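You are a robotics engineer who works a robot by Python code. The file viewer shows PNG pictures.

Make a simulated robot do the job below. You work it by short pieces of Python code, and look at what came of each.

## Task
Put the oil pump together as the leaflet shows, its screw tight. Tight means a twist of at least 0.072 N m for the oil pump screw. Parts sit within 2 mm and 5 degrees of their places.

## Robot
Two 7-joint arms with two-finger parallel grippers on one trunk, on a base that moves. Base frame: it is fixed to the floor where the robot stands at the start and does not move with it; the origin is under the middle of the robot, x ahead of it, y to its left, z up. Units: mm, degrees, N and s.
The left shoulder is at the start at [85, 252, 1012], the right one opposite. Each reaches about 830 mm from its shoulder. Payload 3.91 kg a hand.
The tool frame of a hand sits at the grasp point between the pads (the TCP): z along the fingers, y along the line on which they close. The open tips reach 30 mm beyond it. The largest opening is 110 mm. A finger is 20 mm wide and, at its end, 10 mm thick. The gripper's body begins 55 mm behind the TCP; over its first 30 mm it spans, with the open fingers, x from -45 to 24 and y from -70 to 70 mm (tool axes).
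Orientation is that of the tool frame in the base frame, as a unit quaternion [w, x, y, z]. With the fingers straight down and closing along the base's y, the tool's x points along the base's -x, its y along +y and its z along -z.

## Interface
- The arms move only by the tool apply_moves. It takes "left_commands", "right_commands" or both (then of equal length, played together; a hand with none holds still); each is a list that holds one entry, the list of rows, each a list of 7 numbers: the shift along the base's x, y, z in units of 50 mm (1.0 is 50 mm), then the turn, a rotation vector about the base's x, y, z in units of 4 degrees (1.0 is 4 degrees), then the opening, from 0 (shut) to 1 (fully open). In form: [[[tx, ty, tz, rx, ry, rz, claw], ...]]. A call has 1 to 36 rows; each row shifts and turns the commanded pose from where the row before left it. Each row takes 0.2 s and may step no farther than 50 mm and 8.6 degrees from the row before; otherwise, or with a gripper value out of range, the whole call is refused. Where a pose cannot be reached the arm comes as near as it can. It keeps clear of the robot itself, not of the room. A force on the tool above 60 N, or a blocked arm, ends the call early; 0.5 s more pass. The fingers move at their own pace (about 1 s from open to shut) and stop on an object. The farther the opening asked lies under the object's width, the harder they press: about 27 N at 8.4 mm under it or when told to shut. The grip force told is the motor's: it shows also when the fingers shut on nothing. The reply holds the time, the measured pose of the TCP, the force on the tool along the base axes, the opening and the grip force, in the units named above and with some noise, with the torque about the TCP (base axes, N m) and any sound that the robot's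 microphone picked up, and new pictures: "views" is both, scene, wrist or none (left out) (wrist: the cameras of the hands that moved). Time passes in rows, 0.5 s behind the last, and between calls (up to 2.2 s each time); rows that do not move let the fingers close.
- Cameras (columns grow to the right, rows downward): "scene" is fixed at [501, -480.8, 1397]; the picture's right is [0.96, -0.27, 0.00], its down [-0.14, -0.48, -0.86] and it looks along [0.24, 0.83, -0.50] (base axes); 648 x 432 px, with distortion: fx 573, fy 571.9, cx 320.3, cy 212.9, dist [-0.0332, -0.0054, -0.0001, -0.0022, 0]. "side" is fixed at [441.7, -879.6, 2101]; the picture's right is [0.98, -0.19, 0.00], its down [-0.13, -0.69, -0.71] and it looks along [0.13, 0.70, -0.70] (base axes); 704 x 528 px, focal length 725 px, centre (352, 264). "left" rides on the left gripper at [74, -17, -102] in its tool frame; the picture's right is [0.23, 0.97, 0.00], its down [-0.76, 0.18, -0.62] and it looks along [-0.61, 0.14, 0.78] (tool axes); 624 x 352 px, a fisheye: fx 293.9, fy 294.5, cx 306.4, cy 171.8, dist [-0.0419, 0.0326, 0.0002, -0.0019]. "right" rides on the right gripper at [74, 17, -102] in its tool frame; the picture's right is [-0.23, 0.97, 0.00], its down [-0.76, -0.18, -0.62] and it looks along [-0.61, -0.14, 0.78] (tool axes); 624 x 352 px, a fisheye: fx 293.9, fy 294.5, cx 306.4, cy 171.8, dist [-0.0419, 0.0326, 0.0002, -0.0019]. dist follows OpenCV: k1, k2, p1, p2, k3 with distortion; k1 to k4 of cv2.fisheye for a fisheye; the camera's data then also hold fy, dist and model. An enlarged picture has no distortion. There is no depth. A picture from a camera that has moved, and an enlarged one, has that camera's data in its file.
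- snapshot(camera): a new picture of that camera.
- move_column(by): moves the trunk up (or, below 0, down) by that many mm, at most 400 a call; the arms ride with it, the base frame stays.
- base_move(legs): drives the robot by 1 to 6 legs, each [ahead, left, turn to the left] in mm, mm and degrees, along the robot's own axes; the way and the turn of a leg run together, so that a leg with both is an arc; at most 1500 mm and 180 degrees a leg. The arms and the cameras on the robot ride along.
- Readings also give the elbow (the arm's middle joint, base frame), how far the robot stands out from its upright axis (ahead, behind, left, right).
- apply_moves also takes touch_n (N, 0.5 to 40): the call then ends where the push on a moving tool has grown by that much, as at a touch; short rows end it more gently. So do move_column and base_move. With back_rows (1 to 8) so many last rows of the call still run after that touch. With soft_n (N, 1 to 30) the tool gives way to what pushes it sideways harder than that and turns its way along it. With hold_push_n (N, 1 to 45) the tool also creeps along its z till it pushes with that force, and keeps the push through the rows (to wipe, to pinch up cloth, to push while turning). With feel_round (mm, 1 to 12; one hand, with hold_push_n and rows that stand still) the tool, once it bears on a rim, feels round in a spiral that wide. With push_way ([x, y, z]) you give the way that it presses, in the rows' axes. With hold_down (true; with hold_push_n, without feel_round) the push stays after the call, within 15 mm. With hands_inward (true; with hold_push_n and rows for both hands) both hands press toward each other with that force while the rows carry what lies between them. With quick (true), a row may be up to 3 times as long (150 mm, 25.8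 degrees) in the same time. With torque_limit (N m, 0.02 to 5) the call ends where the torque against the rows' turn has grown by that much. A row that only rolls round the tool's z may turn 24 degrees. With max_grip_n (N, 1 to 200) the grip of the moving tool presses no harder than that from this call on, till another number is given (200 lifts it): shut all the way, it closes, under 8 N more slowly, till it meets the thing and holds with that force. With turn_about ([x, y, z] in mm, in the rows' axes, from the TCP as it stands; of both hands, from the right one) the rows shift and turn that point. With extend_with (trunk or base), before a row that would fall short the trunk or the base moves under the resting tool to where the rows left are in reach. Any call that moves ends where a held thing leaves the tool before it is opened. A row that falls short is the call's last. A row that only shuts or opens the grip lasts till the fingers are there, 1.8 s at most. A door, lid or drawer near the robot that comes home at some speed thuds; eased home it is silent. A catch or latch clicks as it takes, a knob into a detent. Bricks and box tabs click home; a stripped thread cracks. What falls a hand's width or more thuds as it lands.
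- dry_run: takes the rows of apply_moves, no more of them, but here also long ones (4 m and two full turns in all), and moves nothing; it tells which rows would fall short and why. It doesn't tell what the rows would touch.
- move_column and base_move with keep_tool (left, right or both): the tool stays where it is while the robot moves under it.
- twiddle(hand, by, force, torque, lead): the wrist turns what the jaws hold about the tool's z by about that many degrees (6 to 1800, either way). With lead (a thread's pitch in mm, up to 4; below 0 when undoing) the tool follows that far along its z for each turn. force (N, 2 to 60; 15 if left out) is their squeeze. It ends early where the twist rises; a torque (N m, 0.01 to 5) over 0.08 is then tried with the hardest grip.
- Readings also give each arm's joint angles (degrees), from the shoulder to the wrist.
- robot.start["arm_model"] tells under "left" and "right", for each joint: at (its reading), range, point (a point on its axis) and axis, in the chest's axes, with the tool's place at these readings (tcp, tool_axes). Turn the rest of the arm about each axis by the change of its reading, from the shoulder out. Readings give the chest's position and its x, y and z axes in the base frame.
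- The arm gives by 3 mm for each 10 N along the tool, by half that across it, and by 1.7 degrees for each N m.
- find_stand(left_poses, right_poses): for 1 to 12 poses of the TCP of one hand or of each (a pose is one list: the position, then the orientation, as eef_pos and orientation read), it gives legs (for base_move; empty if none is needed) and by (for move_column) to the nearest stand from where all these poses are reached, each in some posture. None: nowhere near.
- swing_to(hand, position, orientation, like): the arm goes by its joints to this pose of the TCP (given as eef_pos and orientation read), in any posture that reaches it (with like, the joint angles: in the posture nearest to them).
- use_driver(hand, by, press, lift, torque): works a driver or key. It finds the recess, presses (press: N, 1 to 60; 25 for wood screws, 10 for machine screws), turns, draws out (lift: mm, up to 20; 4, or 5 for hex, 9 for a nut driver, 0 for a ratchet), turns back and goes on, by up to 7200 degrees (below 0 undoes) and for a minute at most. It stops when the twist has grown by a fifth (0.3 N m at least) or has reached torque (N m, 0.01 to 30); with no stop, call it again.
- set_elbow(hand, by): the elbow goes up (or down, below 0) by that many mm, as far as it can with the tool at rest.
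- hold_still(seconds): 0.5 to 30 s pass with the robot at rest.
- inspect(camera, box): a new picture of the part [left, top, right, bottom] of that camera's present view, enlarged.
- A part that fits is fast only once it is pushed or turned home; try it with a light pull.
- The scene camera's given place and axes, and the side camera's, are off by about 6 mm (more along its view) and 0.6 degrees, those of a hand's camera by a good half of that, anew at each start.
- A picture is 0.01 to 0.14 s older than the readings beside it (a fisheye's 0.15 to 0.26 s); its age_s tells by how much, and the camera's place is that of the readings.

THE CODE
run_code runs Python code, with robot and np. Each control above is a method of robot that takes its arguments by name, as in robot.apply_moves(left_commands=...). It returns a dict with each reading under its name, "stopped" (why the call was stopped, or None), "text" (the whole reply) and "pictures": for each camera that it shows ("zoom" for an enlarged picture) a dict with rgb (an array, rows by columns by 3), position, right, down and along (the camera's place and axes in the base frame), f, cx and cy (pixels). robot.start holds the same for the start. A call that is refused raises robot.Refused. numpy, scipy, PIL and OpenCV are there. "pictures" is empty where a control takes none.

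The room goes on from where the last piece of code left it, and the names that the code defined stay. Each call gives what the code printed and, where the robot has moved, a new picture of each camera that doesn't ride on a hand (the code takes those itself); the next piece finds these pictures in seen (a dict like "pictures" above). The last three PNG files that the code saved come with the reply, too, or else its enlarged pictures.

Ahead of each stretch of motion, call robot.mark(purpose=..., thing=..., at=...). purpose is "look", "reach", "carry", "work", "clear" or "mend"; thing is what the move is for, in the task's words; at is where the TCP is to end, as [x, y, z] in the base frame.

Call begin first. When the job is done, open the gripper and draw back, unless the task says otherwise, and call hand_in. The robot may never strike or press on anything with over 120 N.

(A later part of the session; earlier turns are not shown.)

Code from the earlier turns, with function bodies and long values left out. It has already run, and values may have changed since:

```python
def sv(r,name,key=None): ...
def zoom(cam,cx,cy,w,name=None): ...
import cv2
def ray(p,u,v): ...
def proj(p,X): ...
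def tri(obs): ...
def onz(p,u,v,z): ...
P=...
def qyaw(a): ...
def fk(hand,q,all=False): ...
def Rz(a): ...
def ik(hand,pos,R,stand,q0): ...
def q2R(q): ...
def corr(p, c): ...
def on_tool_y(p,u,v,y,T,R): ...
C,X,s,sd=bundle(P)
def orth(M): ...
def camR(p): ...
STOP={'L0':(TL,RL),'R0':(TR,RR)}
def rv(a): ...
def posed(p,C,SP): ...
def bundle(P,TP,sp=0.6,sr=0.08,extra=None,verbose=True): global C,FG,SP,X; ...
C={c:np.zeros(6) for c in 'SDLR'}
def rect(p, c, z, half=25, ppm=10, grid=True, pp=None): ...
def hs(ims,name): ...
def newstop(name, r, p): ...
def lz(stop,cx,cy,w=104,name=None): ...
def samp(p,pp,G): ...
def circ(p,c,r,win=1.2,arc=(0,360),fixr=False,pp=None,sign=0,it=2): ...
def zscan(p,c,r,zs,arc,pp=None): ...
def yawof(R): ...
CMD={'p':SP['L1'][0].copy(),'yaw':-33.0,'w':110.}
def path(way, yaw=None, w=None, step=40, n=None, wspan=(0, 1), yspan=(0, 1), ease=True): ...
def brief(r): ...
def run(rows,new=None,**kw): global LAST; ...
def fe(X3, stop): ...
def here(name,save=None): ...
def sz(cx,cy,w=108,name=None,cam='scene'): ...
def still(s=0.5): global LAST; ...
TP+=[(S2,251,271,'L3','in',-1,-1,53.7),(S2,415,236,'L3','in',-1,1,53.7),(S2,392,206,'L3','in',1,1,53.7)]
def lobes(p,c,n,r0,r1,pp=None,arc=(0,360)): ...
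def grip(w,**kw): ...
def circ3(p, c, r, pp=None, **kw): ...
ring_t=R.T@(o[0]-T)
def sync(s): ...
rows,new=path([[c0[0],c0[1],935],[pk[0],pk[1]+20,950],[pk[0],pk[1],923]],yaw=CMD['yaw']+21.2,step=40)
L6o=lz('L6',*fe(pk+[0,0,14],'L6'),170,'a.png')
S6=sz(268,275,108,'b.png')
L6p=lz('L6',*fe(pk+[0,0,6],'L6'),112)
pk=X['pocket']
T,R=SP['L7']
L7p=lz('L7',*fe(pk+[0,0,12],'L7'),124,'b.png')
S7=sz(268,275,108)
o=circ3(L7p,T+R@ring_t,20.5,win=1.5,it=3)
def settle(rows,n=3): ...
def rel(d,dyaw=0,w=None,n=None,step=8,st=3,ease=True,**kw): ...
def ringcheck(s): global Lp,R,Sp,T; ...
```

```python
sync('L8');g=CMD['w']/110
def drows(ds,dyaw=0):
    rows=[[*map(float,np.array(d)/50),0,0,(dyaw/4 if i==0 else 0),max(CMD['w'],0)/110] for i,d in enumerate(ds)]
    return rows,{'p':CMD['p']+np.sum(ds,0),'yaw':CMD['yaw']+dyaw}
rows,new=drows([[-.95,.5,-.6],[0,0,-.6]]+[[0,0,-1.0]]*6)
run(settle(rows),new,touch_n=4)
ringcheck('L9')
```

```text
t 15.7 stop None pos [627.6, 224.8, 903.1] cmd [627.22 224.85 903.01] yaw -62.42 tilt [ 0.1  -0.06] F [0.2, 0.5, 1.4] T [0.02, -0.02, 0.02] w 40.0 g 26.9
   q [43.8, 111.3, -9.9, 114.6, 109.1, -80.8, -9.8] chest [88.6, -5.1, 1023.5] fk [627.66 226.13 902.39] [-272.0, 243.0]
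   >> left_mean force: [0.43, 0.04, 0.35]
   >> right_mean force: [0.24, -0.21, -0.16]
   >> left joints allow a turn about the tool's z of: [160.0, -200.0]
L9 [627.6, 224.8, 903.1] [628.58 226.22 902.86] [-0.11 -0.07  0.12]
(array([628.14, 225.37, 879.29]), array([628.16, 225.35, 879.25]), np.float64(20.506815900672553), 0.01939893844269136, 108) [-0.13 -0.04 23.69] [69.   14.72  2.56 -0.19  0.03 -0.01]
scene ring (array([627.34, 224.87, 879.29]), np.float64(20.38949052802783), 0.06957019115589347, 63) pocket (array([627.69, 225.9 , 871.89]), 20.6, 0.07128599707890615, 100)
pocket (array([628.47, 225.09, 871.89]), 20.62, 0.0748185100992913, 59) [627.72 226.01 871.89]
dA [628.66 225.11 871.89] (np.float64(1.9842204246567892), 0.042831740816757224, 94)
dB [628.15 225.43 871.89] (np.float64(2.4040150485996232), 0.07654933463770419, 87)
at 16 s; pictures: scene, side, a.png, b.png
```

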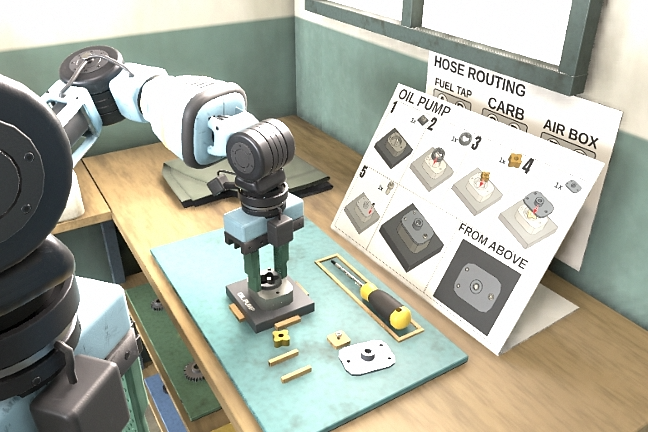

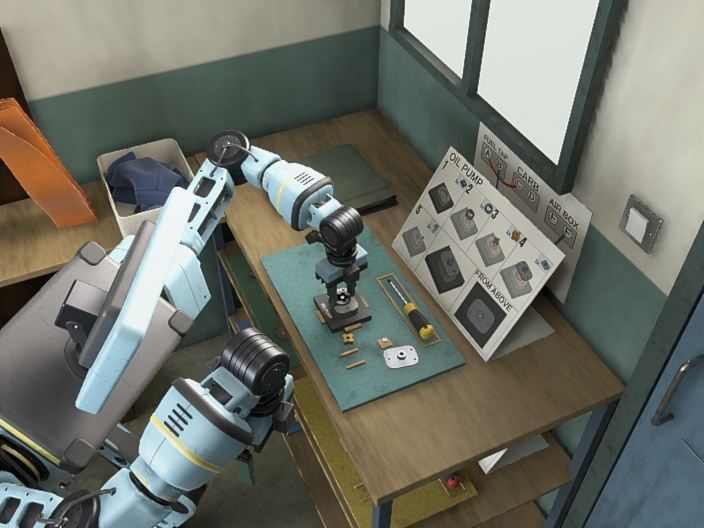

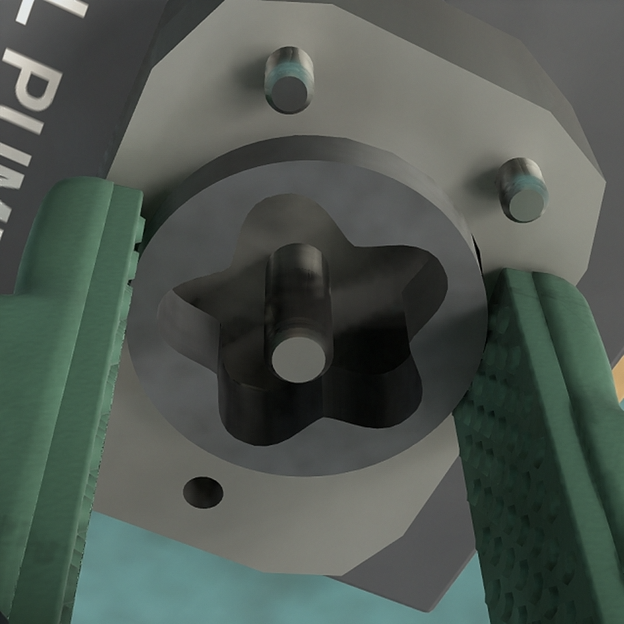

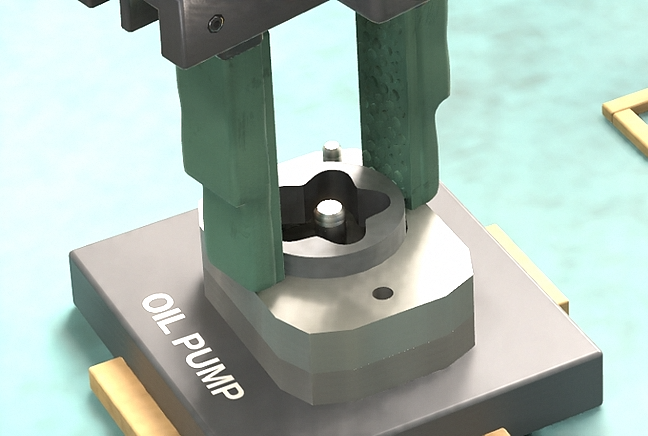

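```python
robot.mark(purpose='clear',thing='outer rotor',at=[627.5,225.5,903.])
run(settle([[0,0,0,0,0,0,46/110]],2),{'w':46});here('L10')
Lp=lz('L10',*fe(pk,'L10'),130,'a.png');Sp=sz(268,280,108,'b.png')
print(lobes(Lp,pk,5,10.5,18.5),lobes(Sp,pk,5,10.5,18.5))
```

```text
t 16.7 stop None pos [627.5, 224.9, 903.1] cmd [627.22 224.85 903.01] yaw -62.42 tilt [ 0.1  -0.06] F [0.7, -0.4, -0.9] T [0.01, 0.04, 0.01] w 46.1 g 0.0
   q [43.8, 111.3, -9.9, 114.6, 109.1, -80.8, -9.8] chest [88.6, -5.1, 1023.5] fk [627.65 226.15 902.41] [-272.0, 243.0]
   >> left_mean force: [0.12, -0.21, 0.03]
   >> right_mean force: [-0.22, 0.07, 0.06]
   >> left joints allow a turn about the tool's z of: [160.0, -200.0]
L10 [627.5, 224.9, 903.1] [628.57 226.22 902.85] [-0.11 -0.08  0.12]
[65.91 14.15  2.58  0.02  1.35 -0.16] [70.02 14.71  2.49 -0.21  0.17 -0.74]
at 17 s; pictures: scene, side, a.png, b.png
```

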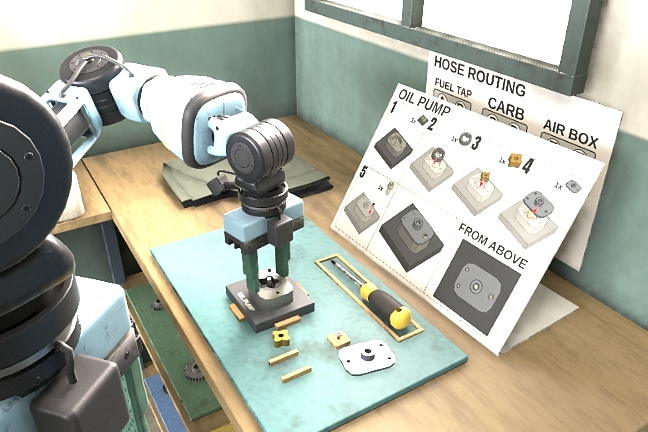

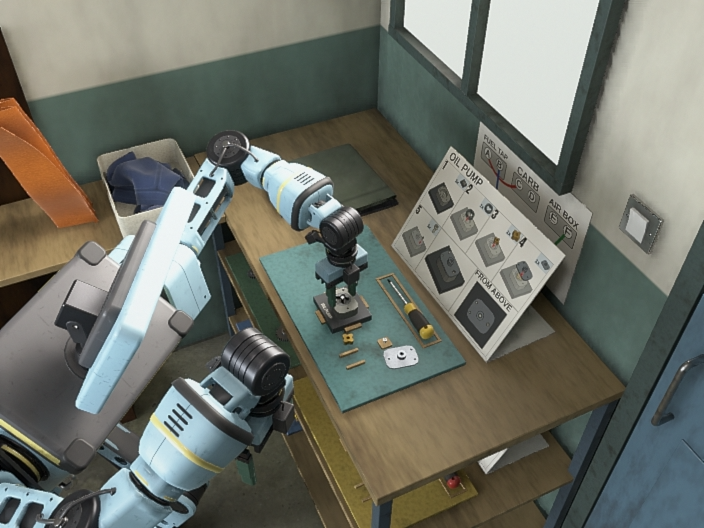

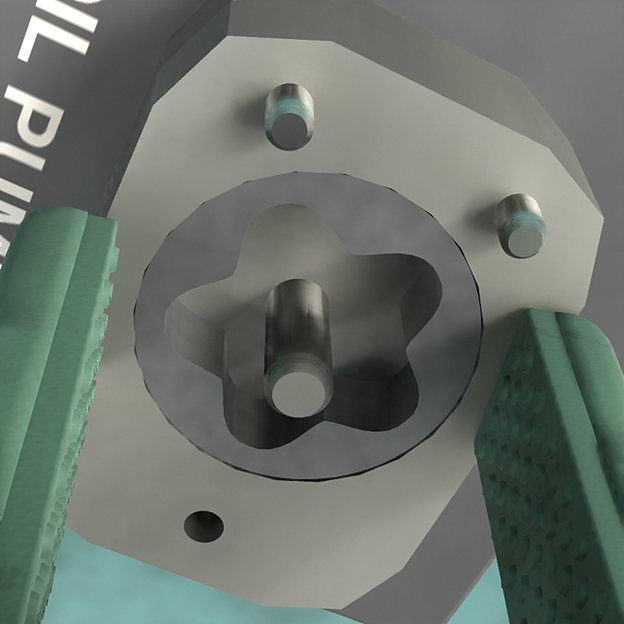

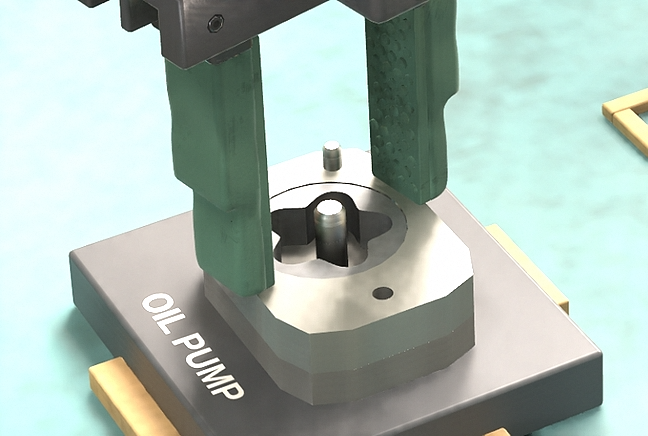

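```python
L10p=Lp
o=circ(L10p,pk+[.6,-.8,0],20.55,win=.8);print(o[:4],lobes(L10p,o[0],5,10.5,18.5));P['pocket'].append((L10p,*o[4]))
for k,(u,v),r0 in (('dA',(290,131),1.95),('dB',(525,240),1.95),('shaft',(299,394),2.85),('hole',(204,526),2.6)):
    g=onz(posed(L10p,C,SP),u,v,X[k][2]);o=circ(L10p,g,r0,win=.35);print(k,g-X[k],o[0]-X[k],o[1:4]);P[k].append((L10p,*o[4]))
bundle(P,TP,verbose=False);print(C['L'],{k:X[k] for k in ('dA','dB','shaft','hole','pocket','inner','cboss','screw')},SP['L10'][0])
sync('L10');c0=CMD['p'];g=X['inner']
robot.mark(purpose='reach',thing='inner rotor',at=[float(g[0]),float(g[1]),float(g[2]+24.5)])
rows,new=path([[c0[0],c0[1],935],[g[0],g[1],935],[g[0],g[1],882]],yaw=-93.5,w=32,step=28,wspan=(.3,.9),yspan=(.2,1))
print(np.cumsum(np.array(rows)[:,:3],0)*50+c0)
run(settle(rows,4),new);here('L11')
L11p=lz('L11',*fe(g,'L11'),104,'a.png');S11=sz(281,325,108,'b.png')
print(circ(L11p,g,4.15,win=1.6,it=3)[:4],circ(S11,g,4.1)[:4],g)
```

```text
(array([628.75, 225.12, 871.89]), np.float64(20.742261519813116), 0.03772398430094448, 118) [69.46 14.77  2.53 -0.22 -0.25  0.11]
dA [ 0.94 -0.67  0.  ] [ 0.98 -0.84  0.  ] (np.float64(1.9764187777461335), 0.04775881878237276, 109)
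dB [ 0.93 -0.67  0.  ] [ 1.17 -0.88  0.  ] (np.float64(1.881149051247212), 0.037983111073490505, 97)
shaft [ 0.99 -0.45  0.  ] [ 1.07 -0.57  0.  ] (np.float64(3.0572870990177017), 0.013941557680330341, 120)
hole [ 0.97 -1.06  0.  ] [ 1.04 -1.19  0.  ] (np.float64(2.6513276414683324), 0.010015546153238741, 120)
[-0.21 -2.68 -4.21  0.14 -0.51 -0.06] {'dA': array([608.26, 245.03, 878.71]), 'dB': array([635.3 , 252.33, 878.7 ]), 'shaft': array([628.55, 223.13, 880.83]), 'hole': array([635.91, 195.74, 872.24]), 'pocket': array([627.9 , 225.62, 872.24]), 'inner': array([625.83, 134.15, 843.59]), 'cboss': array([733.09,  68.04, 845.69]), 'screw': array([704.87, 111.91, 847.48])} [627.44 225.82 902.64]
[[627.44 225.82 907.93]
 [627.42 224.59 921.96]
 [627.13 208.27 932.65]
 [626.71 184.11 935.  ]
 [626.26 158.66 933.1 ]
 [625.9  138.26 921.32]
 [625.83 134.15 901.46]
 [625.83 134.15 887.29]
 [625.83 134.15 882.  ]]
t 19.4 stop None pos [627.1, 133.9, 880.7] cmd [625.83 134.15 882.  ] yaw -93.49 tilt [ 0.16 -0.  ] F [0.2, 0.5, 0.4] T [0.03, 0.0, 0.01] w 31.8 g 0.0
   q [12.7, 118.9, 16.1, 115.0, 111.2, -71.5, -29.2] chest [88.6, -5.1, 1023.6] fk [626.28 134.66 879.55] [-272.0, 243.0]
   >> left_mean force: [-0.04, 0.07, -0.1]
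   >> right_mean force: [-0.15, 0.0, 0.05]
   >> left joints allow a turn about the tool's z of: [140.0, -220.0]
L11 [627.1, 133.9, 880.7] [625.76 134.02 880.92] [-0.02 -0.04 -0.06]
(array([625.78, 133.45, 843.59]), np.float64(4.223535288482942), 0.0016393709949178437, 120) (array([625.73, 134.12, 843.59]), np.float64(4.1230413155896715), 0.0215242253982737, 120) [625.83 134.15 843.59]
at 19 s; pictures: scene, side, a.png, b.png
```

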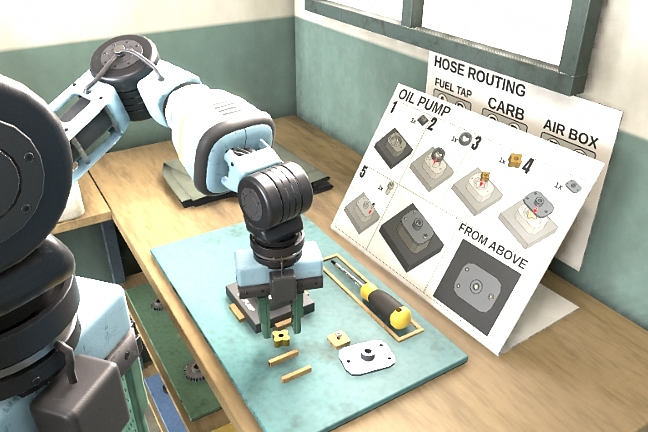

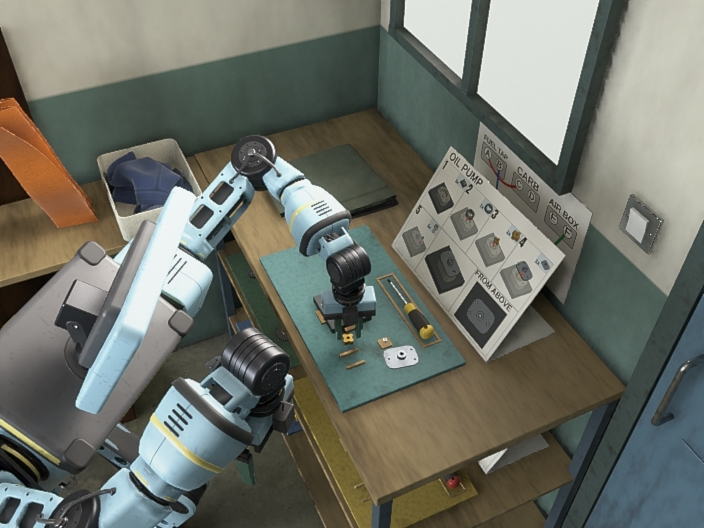

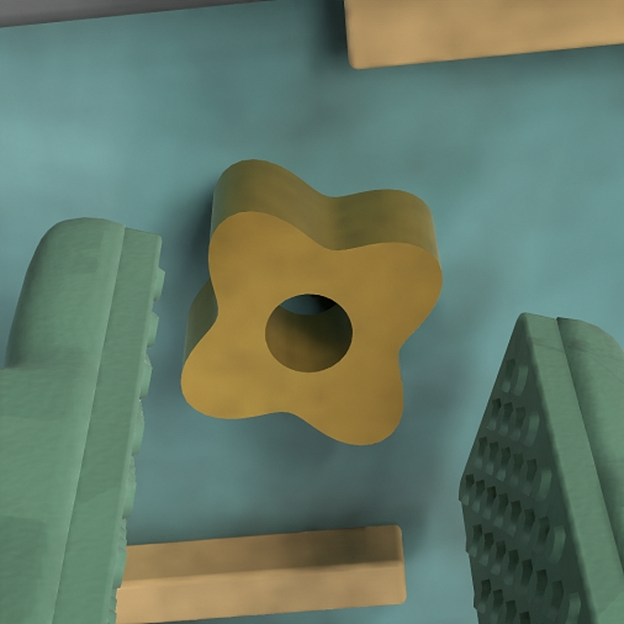

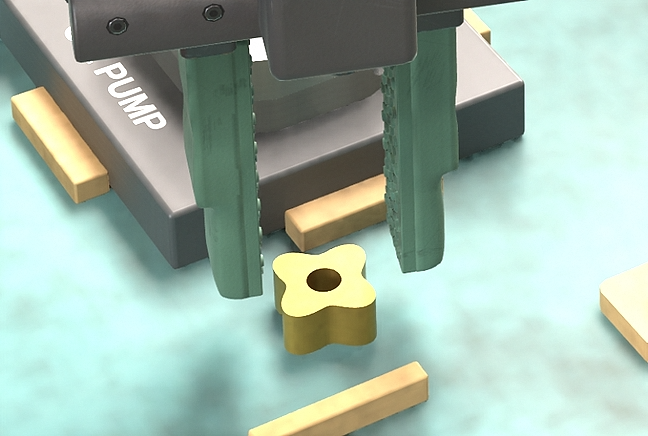

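```python
P['inner'].append((L11p,*circ(L11p,X['inner'],4.2,win=1.2)[4]))
sync('L11');rel([-.6,-.4,-12.5],st=1);grip(12);here('L12');T,R=SP['L12']
L12p=lz('L12',*fe(X['inner'],'L12'),104,'a.png');S12=sz(281,325,108,'b.png')
o=circ(L12p,X['inner'],4.2,win=1.6,it=3);print(o[:4],R.T@(o[0]-T),lobes(L12p,o[0],4,7.5,15.5),yawof(R));inner_t=R.T@(o[0]-T)
print(circ(S12,X['inner'],4.1)[:4])
```

```text
t 20.6 stop None pos [626.2, 134.4, 868.8] cmd [625.83 133.56 868.31] yaw -93.49 tilt [ 0.16 -0.  ] F [-0.7, -0.8, -0.1] T [0.0, 0.0, -0.02] w 31.8 g 0.1
   q [11.4, 118.7, 15.8, 115.4, 110.1, -70.1, -28.6] chest [88.6, -5.1, 1023.6] fk [625.9  134.6  868.67] [-272.0, 243.0]
   >> left joints allow a turn about the tool's z of: [140.0, -220.0]
t 21.2 stop None pos [626.3, 134.5, 868.9] cmd [625.83 133.56 868.31] yaw -93.49 tilt [ 0.16 -0.  ] F [1.0, 0.5, 0.5] T [-0.02, -0.01, -0.02] w 21.2 g 27.1
   q [11.4, 118.7, 15.8, 115.4, 110.1, -70.1, -28.6] chest [88.6, -5.1, 1023.6] fk [625.9  134.6  868.67] [-272.0, 243.0]
   >> left_mean force: [0.01, 0.2, -0.02]
   >> right_mean force: [-0.08, -0.12, 0.29]
   >> left joints allow a turn about the tool's z of: [140.0, -220.0]
L12 [626.3, 134.5, 868.9] [626.1  133.81 869.26] [-0.12 -0.02 -0.09]
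(array([626.34, 133.99, 843.59]), np.float64(4.200478003097202), 0.0028765349305945875, 120) [-0.18  0.09 25.49] [41.69 11.49  2.58  0.02  0.05  0.02] -93.44084615392865
(array([626.19, 134.18, 843.59]), np.float64(4.1067791973638705), 0.030105046759074217, 120)
at 21 s; pictures: scene, side, a.png, b.png
```

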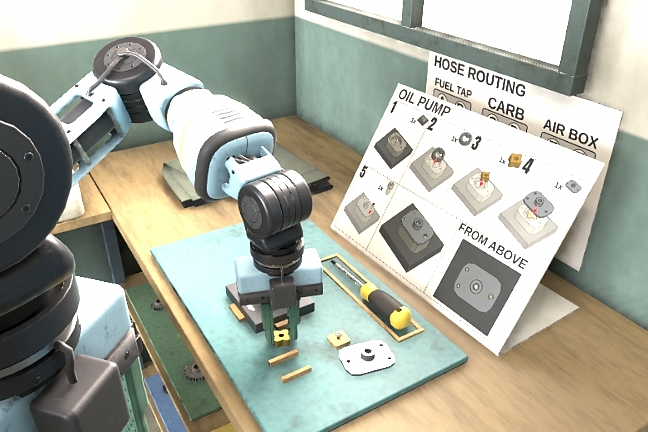

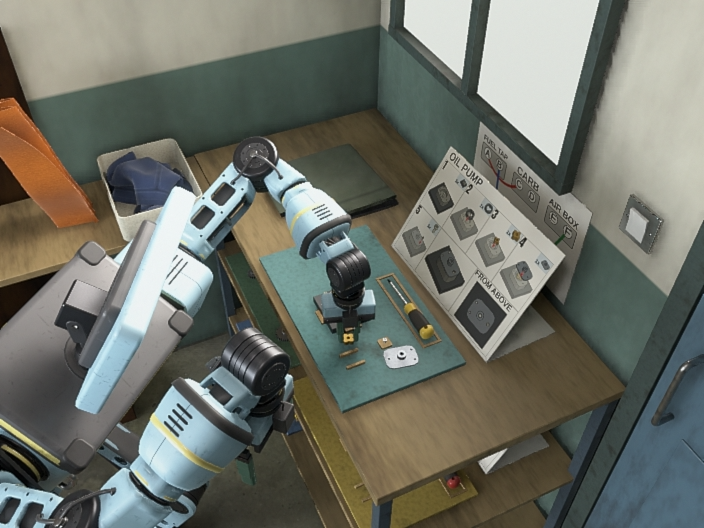

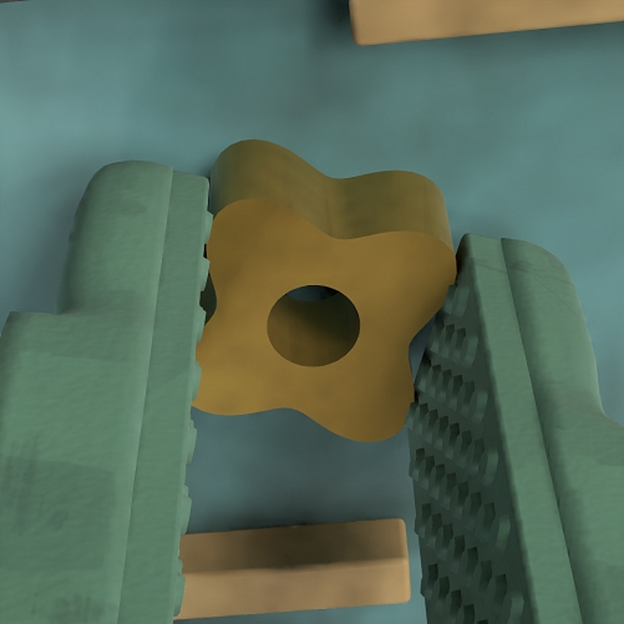

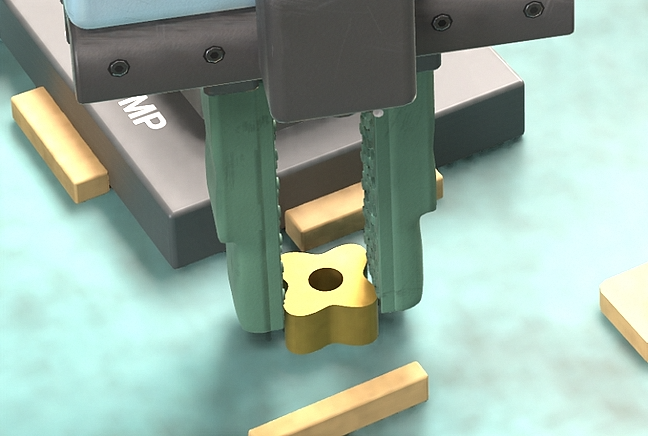

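```python
sync('L12');c0=CMD['p'];sh=X['shaft']
robot.mark(purpose='carry',thing='inner rotor',at=[float(sh[0]),float(sh[1]),903.])
rows,new=path([[c0[0],c0[1],940],[sh[0],sh[1]-5,942],[sh[0],sh[1],923]],yaw=CMD['yaw']-26.1,step=26,yspan=(.15,.9))
print((np.cumsum(np.array(rows)[:,:3],0)*50+c0).T)
run(settle(rows,4),new)
def bodyoff(Lp,keys=('dA','dB','hole'),g0=None):
    # where the body is in this picture's frame, against X
    pp=posed(Lp,C,SP);res={}
    for k in keys:
        r0={'dA':1.95,'dB':1.95,'hole':2.62,'shaft':3.05,'pocket':20.65}[k];hf=r0+1.5
        a=cv2.cvtColor(rect(L10p,X[k],X[k][2],hf,10,False),cv2.COLOR_RGB2GRAY)
        best=None
        for dx in (-1,0,1):
            for dy in (-1,0,1):
                try: o=circ(Lp,X[k]+(g0 if g0 is not None else 0)+np.array([dx,dy,0])*.5,r0,win=.5,fixr=True,it=3)
                except Exception: continue
                sc=o[2]/max(o[3],1)**2
                if best is None or sc<best[0]: best=(sc,o)
        o=best[1];res[k]=o[0]-X[k];print('  ',k,res[k],o[2:4])
    return res
def innercheck(s):
    global Lp,Sp,T,R
    here(s);T,R=SP[s]
    Lp=lz(s,*fe(X['pocket']+[0,0,8],s),124,'a.png');Sp=sz(268,280,108,'b.png')
    o=circ(Lp,T+R@inner_t,4.2,win=1,it=3);print('inner',o[:4],R.T@(o[0]-T),lobes(Lp,o[0],4,7.5,15.5))
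    b=bodyoff(Lp,('pocket',));b.update(bodyoff(Lp,('dA','dB'),b['pocket']))
    print('outer',lobes(Lp,X['pocket']+b['pocket'],5,10.5,18.5))
    print('need L',X['shaft']+np.mean(list(b.values()),0)-o[0])
    s_=circ(Sp,o[0]-b['pocket'],4.1,win=1.2,it=3);print('need S',X['shaft']-s_[0],s_[1:4])
innercheck('L13')
```

```text
[[626.2  626.2  626.22 626.49 627.15 627.83 628.37 628.55 628.55]
 [134.15 134.15 135.09 144.44 167.99 192.43 212.8  221.77 223.13]
 [874.4  888.67 909.28 931.2  940.46 940.96 938.17 928.15 923.  ]]
t 23.9 stop None pos [629.0, 223.4, 923.3] cmd [628.55 223.13 923.  ] yaw -119.59 tilt [0.1  0.06] F [0.6, -0.1, 0.4] T [0.02, 0.02, 0.02] w 21.2 g 26.6
   q [45.9, 98.9, 0.8, 113.3, 102.7, -97.0, -63.0] chest [88.7, -5.1, 1023.4] fk [629.09 224.1  923.29] [-272.0, 243.0]
   >> left_mean force: [0.04, 0.01, -0.27]
   >> right_mean force: [0.15, 0.09, -0.15]
   >> left joints allow a turn about the tool's z of: [110.0, -260.0]
L13 [629.0, 223.4, 923.3] [626.93 224.02 923.05] [ 0.1   0.03 -0.27]
inner (array([627.97, 223.56, 897.69]), np.float64(4.202691711671629), 0.0013358995411465457, 120) [-0.16  0.03 25.49] [15.81 11.52  2.55  0.01  0.05 -0.02]
   pocket [-0.95  0.11  0.  ] (0.04508699600504684, 73)
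   dA [-1.11  0.2   0.  ] (0.10511825977506584, 120)
   dB [-0.81 -0.03  0.  ] (0.12746797451408542, 106)
outer [69.52 14.78  2.49 -0.21 -0.03  0.03]
need L [ -0.37  -0.34 -16.86]
need S [ -0.49  -0.93 -16.86] (np.float64(4.096197266631832), 0.03890048626762699, 120)
at 24 s; pictures: scene, side, a.png, b.png
```

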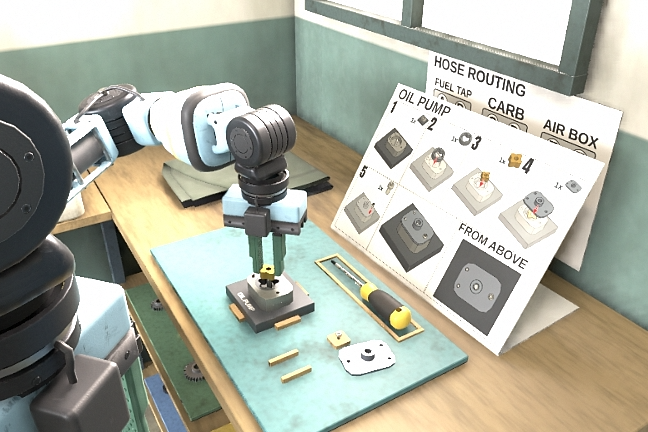

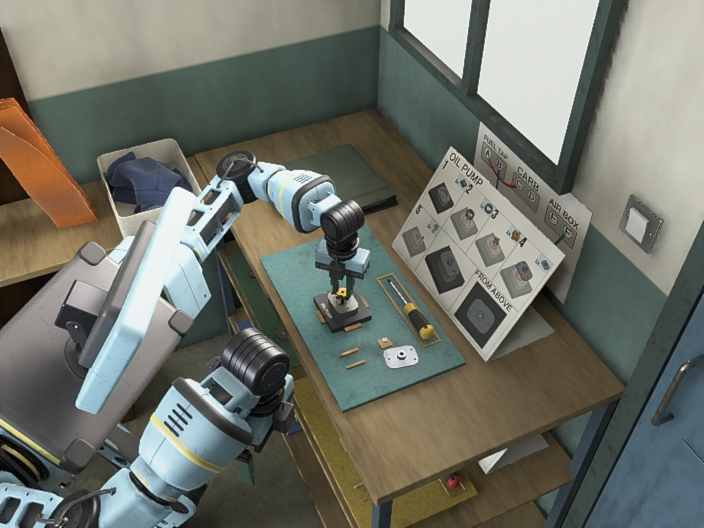

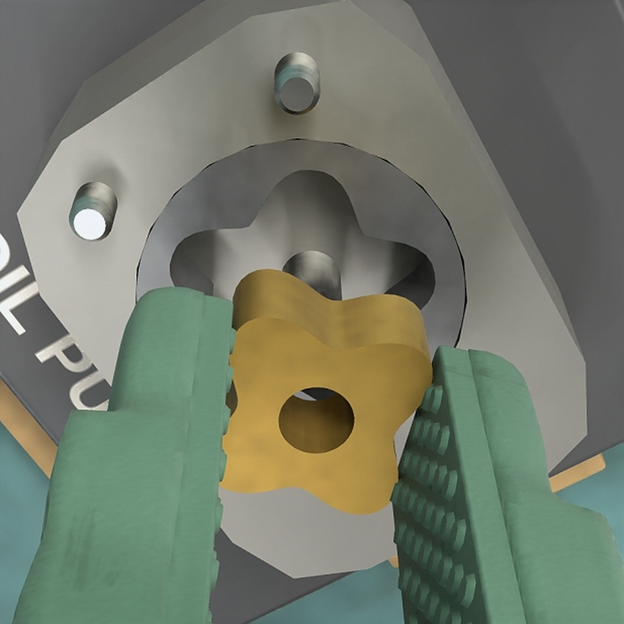

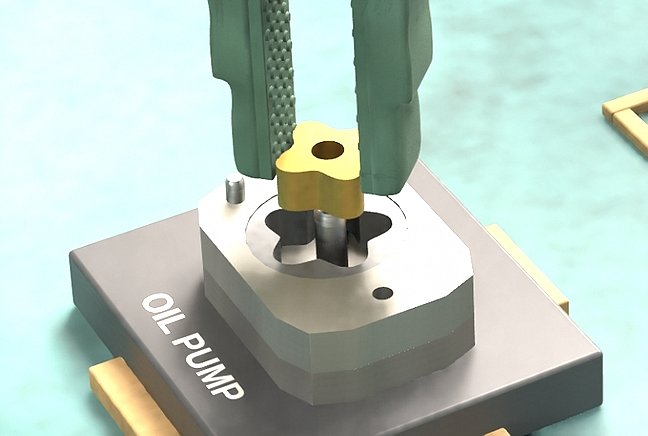

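```python
sync('L13')
rows,new=drows([[-.4,-.5,-2.2]]+[[0,0,-1.6]]*11,dyaw=-.2)
run(settle(rows),new,touch_n=5)
innercheck('L14')
```

```text
t 25.8 stop stopped in row 7 (left hand): the force on the tool changed by as much as was asked; the commanded pose now lies on the row's line, as far along as the tool got pos [628.5, 222.8, 915.7] cmd [627.56 223.21 903.37] yaw -120.00 tilt [0.1  0.06] F [0.3, 0.6, -0.8] T [0.01, 0.0, -0.02] w 21.2 g 26.9
   q [46.2, 100.7, -2.2, 113.9, 103.2, -93.9, -63.8] chest [88.6, -5.0, 1023.6] fk [628.34 223.42 915.26] [-272.0, 242.0]
   >> left joints allow a turn about the tool's z of: [110.0, -260.0]
   >> stopped in row 7 (left hand): the force on the tool changed by as much as was asked; the commanded pose now lies on the row's line, as far along as the tool got
L14 [628.5, 222.8, 915.7] [628.07 223.36 916.49] [ 0.15 -0.04 -0.16]
inner (array([628.26, 222.97, 890.61]), np.float64(4.201085362778971), 0.0006789574486685268, 110) [-0.12 -0.   25.49] [15.32 11.51  2.56  0.    0.03 -0.01]
   pocket [-0.26  0.06  0.  ] (0.04330794850627129, 72)
   dA [-0.36  0.18  0.  ] (0.09565737544617237, 120)
   dB [-0.36 -0.13  0.  ] (0.07290824557719588, 106)
outer [69.56 14.79  2.53 -0.21 -0.09 -0.03]
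need L [-0.03  0.2  -9.78]
need S [ 0.13  0.6  -9.78] (np.float64(4.101879430088205), 0.03979727737371652, 120)
at 26 s; pictures: scene, side, a.png, b.png
```

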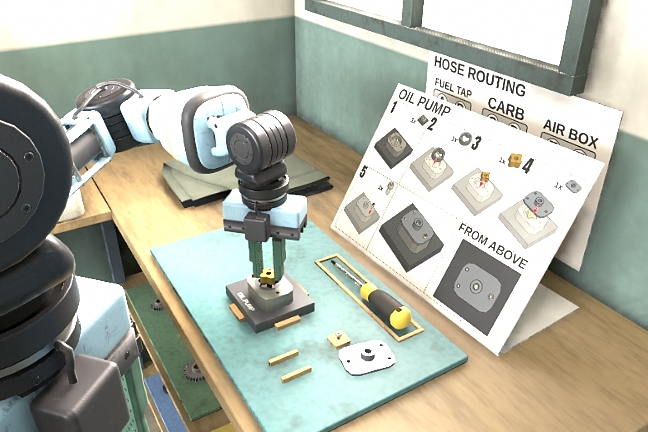

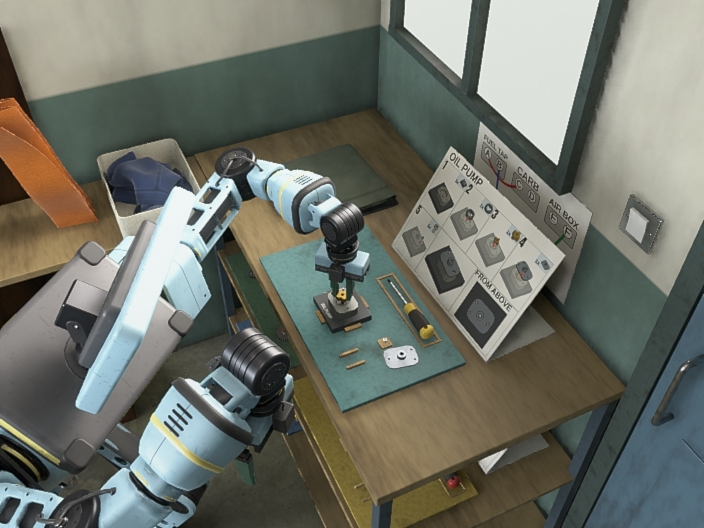

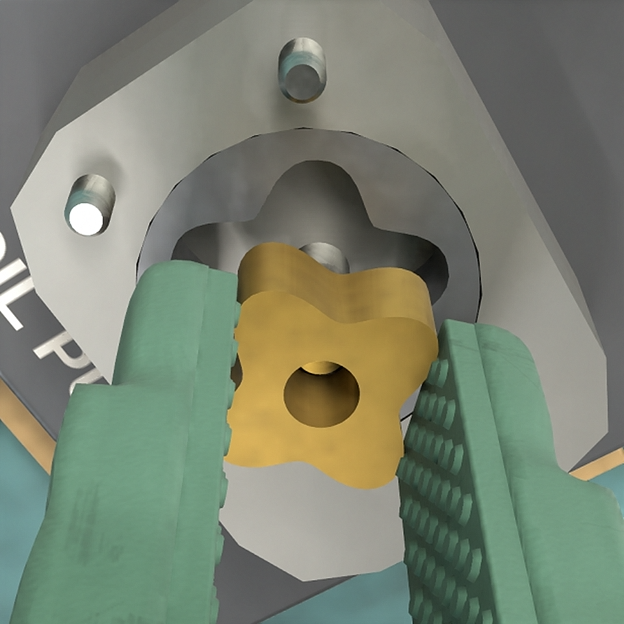

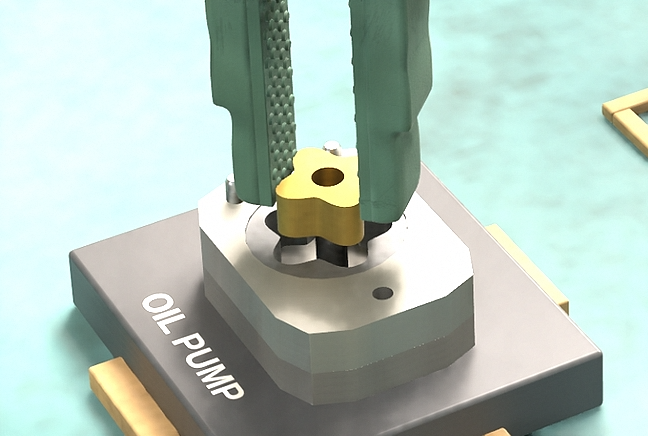

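```python
sync('L14')
rows,new=drows([[0,.2,-1.6]]+[[0,0,-1.6]]*7,dyaw=.2)
run(settle(rows),new,touch_n=6)
innercheck('L15')
```

```text
t 28.1 stop None pos [627.5, 222.7, 903.4] cmd [628.28 223.28 903.29] yaw -120.00 tilt [0.36 0.07] F [3.1, 2.5, 1.0] T [0.04, -0.09, 0.0] w 21.2 g 27.3
   q [48.1, 99.9, -5.4, 114.8, 101.6, -92.8, -63.3] chest [88.9, -4.9, 1023.6] fk [628.27 223.53 903.69] [-272.0, 242.0]
   >> left_mean force: [3.0, 2.64, 1.21]
   >> right_mean force: [-0.07, 0.17, -0.2]
   >> left joints allow a turn about the tool's z of: [110.0, -260.0]
L15 [627.5, 222.7, 903.4] [627.53 223.48 903.59] [ 0.18 -0.05 -0.03]
inner (array([627.64, 222.95, 878.01]), np.float64(4.211114028302501), 0.02602190403079163, 99) [-0.13  0.04 25.49] [15.1  11.51  2.57  0.01 -0.   -0.02]
   pocket [-0.69  0.21  0.  ] (0.05378597813343866, 80)
   dA [-0.79  0.44  0.  ] (0.10258635836192198, 120)
   dB [-0.75  0.03  0.  ] (0.05933762103414142, 110)
outer [69.53 14.64  2.49 -0.16  0.02  0.14]
need L [0.17 0.4  2.82]
need S [ 0.17 -0.2   2.82] (np.float64(4.159112751814762), 0.05997896099863631, 89)
at 28 s; pictures: scene, side, a.png, b.png
```

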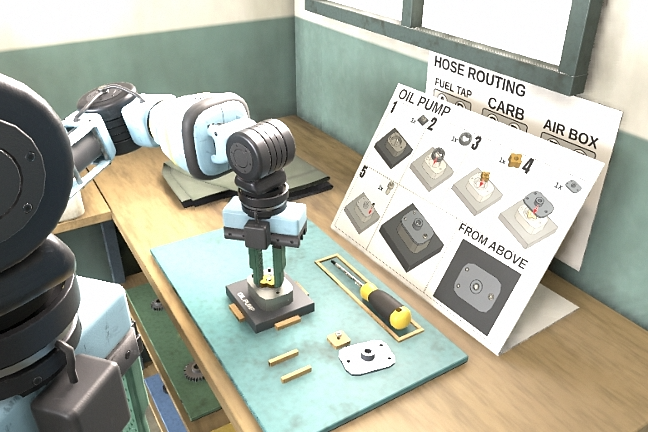

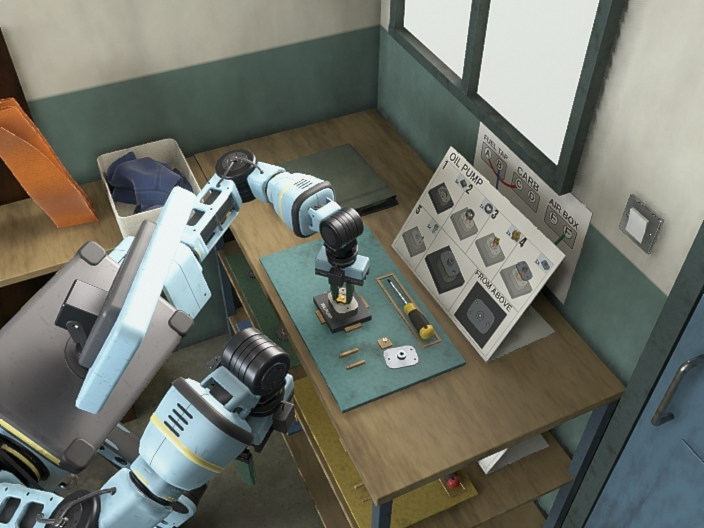

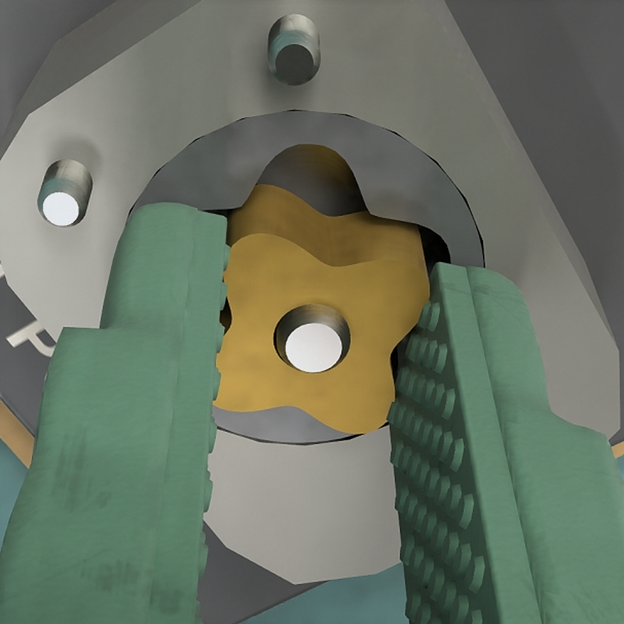

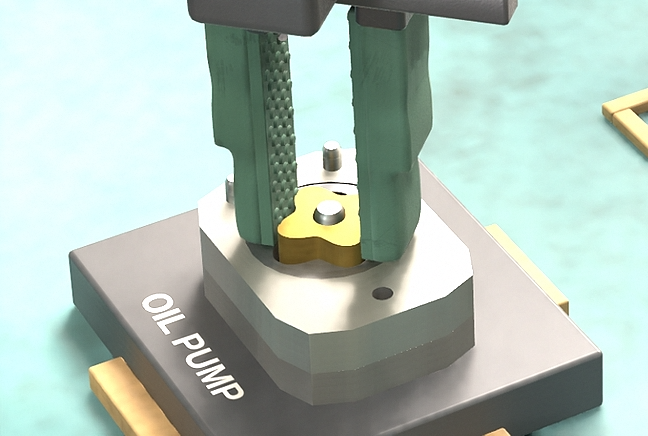

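```python
robot.mark(purpose='clear',thing='inner rotor',at=[628.3,223.3,903.5])
run(settle([[0,0,0,0,0,0,27/110]],3),{'w':27});here('L16')
Lp=lz('L16',*fe(pk,'L16'),130,'a.png');Sp=sz(268,280,108,'b.png')
b=bodyoff(Lp,('pocket',))['pocket']
print(lobes(Lp,X['pocket']+b,5,10.5,18.5),lobes(Lp,np.r_[X['shaft'][:2],X['pocket'][2]]+b,4,7.5,15.5))
Sc=sz(359,351,108,'c.png')
for k in ('c_scr','c_d1','c_d2'): print(k,circ(Sc,X[k],2.72)[0]-X[k],X[k])
print('cover bottom',zscan(Sc,X['cboss'],9.7,np.arange(832,840,.05),(220,300)),X['cboss'])
```

```text
t 29.7 stop None pos [627.6, 222.7, 903.3] cmd [628.28 223.28 903.29] yaw -120.00 tilt [0.61 0.09] F [0.9, -0.9, 0.1] T [-0.01, 0.02, 0.01] w 26.5 g 0.0
   q [48.2, 99.8, -5.6, 114.8, 101.6, -92.7, -63.4] chest [88.6, -5.1, 1023.6] fk [627.92 223.07 902.91] [-272.0, 242.0]
   >> left_mean force: [0.24, 0.33, 0.14]
   >> right_mean force: [0.11, -0.04, 0.3]
   >> left joints allow a turn about the tool's z of: [110.0, -260.0]
L16 [627.6, 222.7, 903.3] [627.86 223.5  903.43] [ 0.19 -0.28  0.  ]
   pocket [-0.5   0.26  0.  ] (0.05996417379664187, 76)
[69.64 14.6   2.53 -0.17  0.05  0.17] [15.05 11.47  2.55  0.01  0.08  0.1 ]
c_scr [-0.12 -0.09  0.  ] [704.85  66.3  835.75]
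c_d1 [-0.11 -0.11  0.  ] [758.97  83.5  835.75]
c_d2 [-0.1  -0.07  0.  ] [760.63  55.55 835.77]
cover bottom 835.2 [733.09  68.04 845.69]
at 30 s; pictures: scene, side, a.png, b.png, c.png
```

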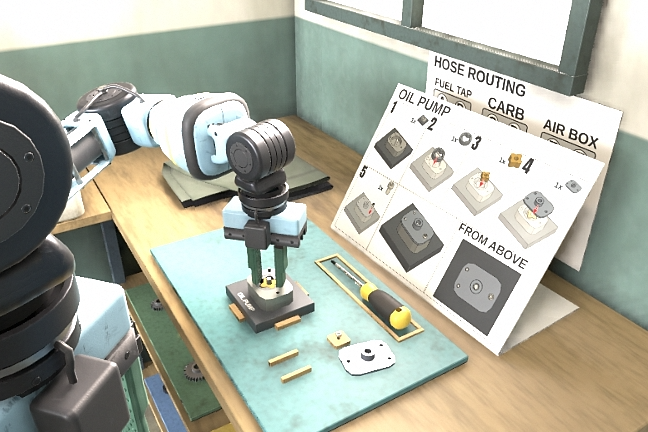

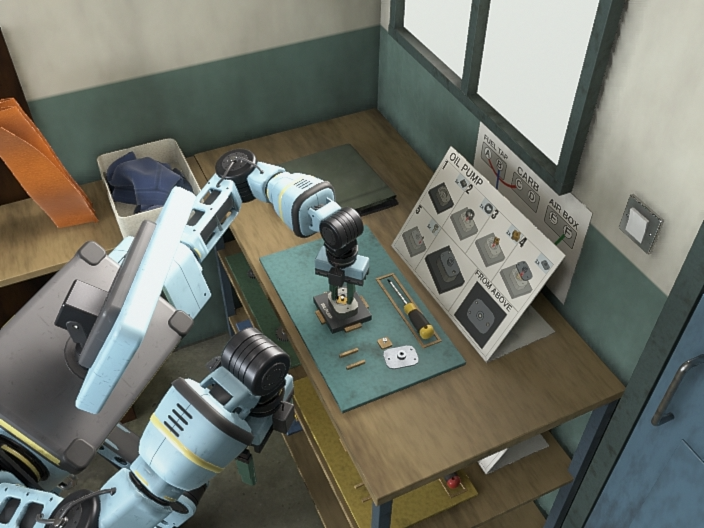

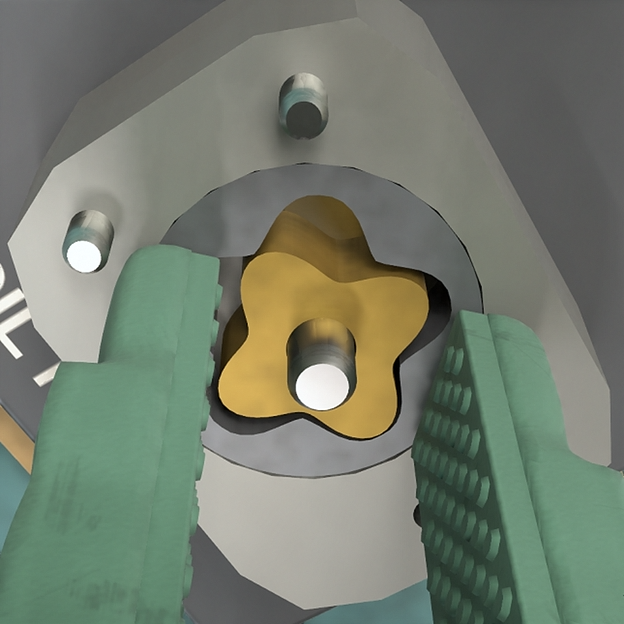

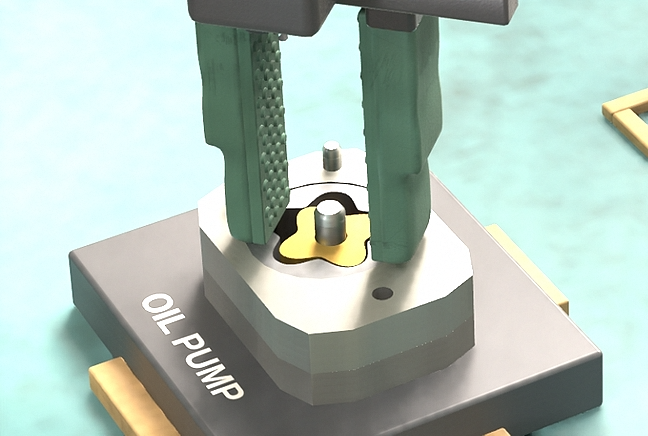

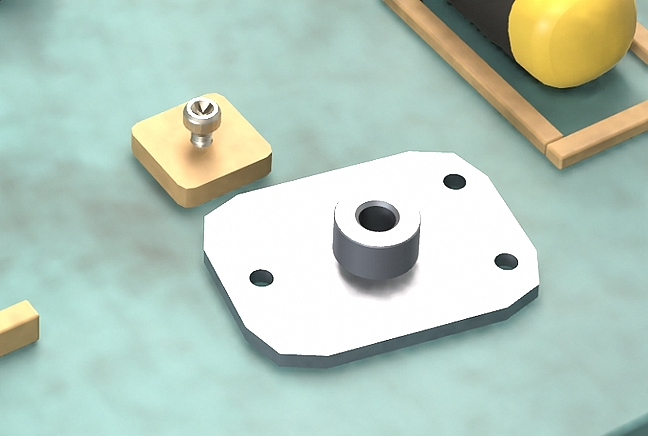

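```python
sync('L16');c0=CMD['p'];g=X['cboss']
robot.mark(purpose='reach',thing='oil pump cover',at=[float(g[0]),float(g[1]),float(g[2]+22)])
rows,new=path([[c0[0],c0[1],940],[g[0],g[1],935],[g[0],g[1],885]],yaw=-176.6,w=30,step=36,wspan=(.3,.9),yspan=(.15,1))
print((np.cumsum(np.array(rows)[:,:3],0)*50+c0).T)
d=robot.dry_run(left_commands=[rows+[[0,0,-.4,0,0,0,rows[-1][6]]]])['text'];print(d)
if 'every row is in reach' in d:
    run(settle(rows,4),new);here('L17')
    L17p=lz('L17',*fe(g-[0,0,8],'L17'),150,'a.png');S17=sz(362,345,108,'b.png')
    for k in ('c_scr','c_d1','c_d2'):
        o=circ(L17p,X[k],2.8,win=1.5,it=3);print(k,o[0]-X[k],o[1:4])
    print(circ(L17p,g,9.6,win=1.5,it=3)[:4],g)
```

```text
[[627.73 627.75 633.87 645.95 660.21 675.63 691.41 706.76 720.73 730.97 733.09 733.09 733.09]
 [223.1  223.07 214.07 196.29 175.29 152.6  129.38 106.79  86.23  71.16  68.04  68.04  68.04]
 [907.48 918.91 931.38 936.07 937.64 937.73 936.68 934.16 928.95 917.25 900.55 889.11 885.  ]]
every row is in reach
t 33.2 stop None pos [732.8, 66.8, 886.4] cmd [733.09  68.04 885.  ] yaw -176.22 tilt [-0.11 -0.  ] F [-0.3, -0.3, 0.6] T [0.04, 0.01, -0.03] w 29.4 g 0.0
   q [-14.4, 131.5, 36.7, 84.6, 118.6, -74.1, -123.3] chest [88.6, -5.1, 1023.6] fk [733.    68.06 884.58] [-272.0, 242.0]
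   >> left_mean force: [-0.14, 0.11, -0.02]
   >> right_mean force: [-0.14, -0.08, -0.16]
   >> left joints allow a turn about the tool's z of: [50.0, -300.0]
L17 [732.8, 66.8, 886.4] [731.59  67.85 884.99] [-0.05  0.08 -0.22]
c_scr [-1.5  -0.19  0.  ] (np.float64(2.845923491895519), 0.017945000896644192, 120)
c_d1 [-1.49 -0.13  0.  ] (np.float64(2.800917687867795), 0.002306298076293567, 94)
c_d2 [-1.49 -0.13  0.  ] (np.float64(2.794490391914487), 0.0019609507967852657, 120)
(array([731.84,  67.87, 845.69]), np.float64(10.006473934683886), 0.022937077172444198, 108) [733.09  68.04 845.69]
at 33 s; pictures: scene, side, a.png, b.png
```

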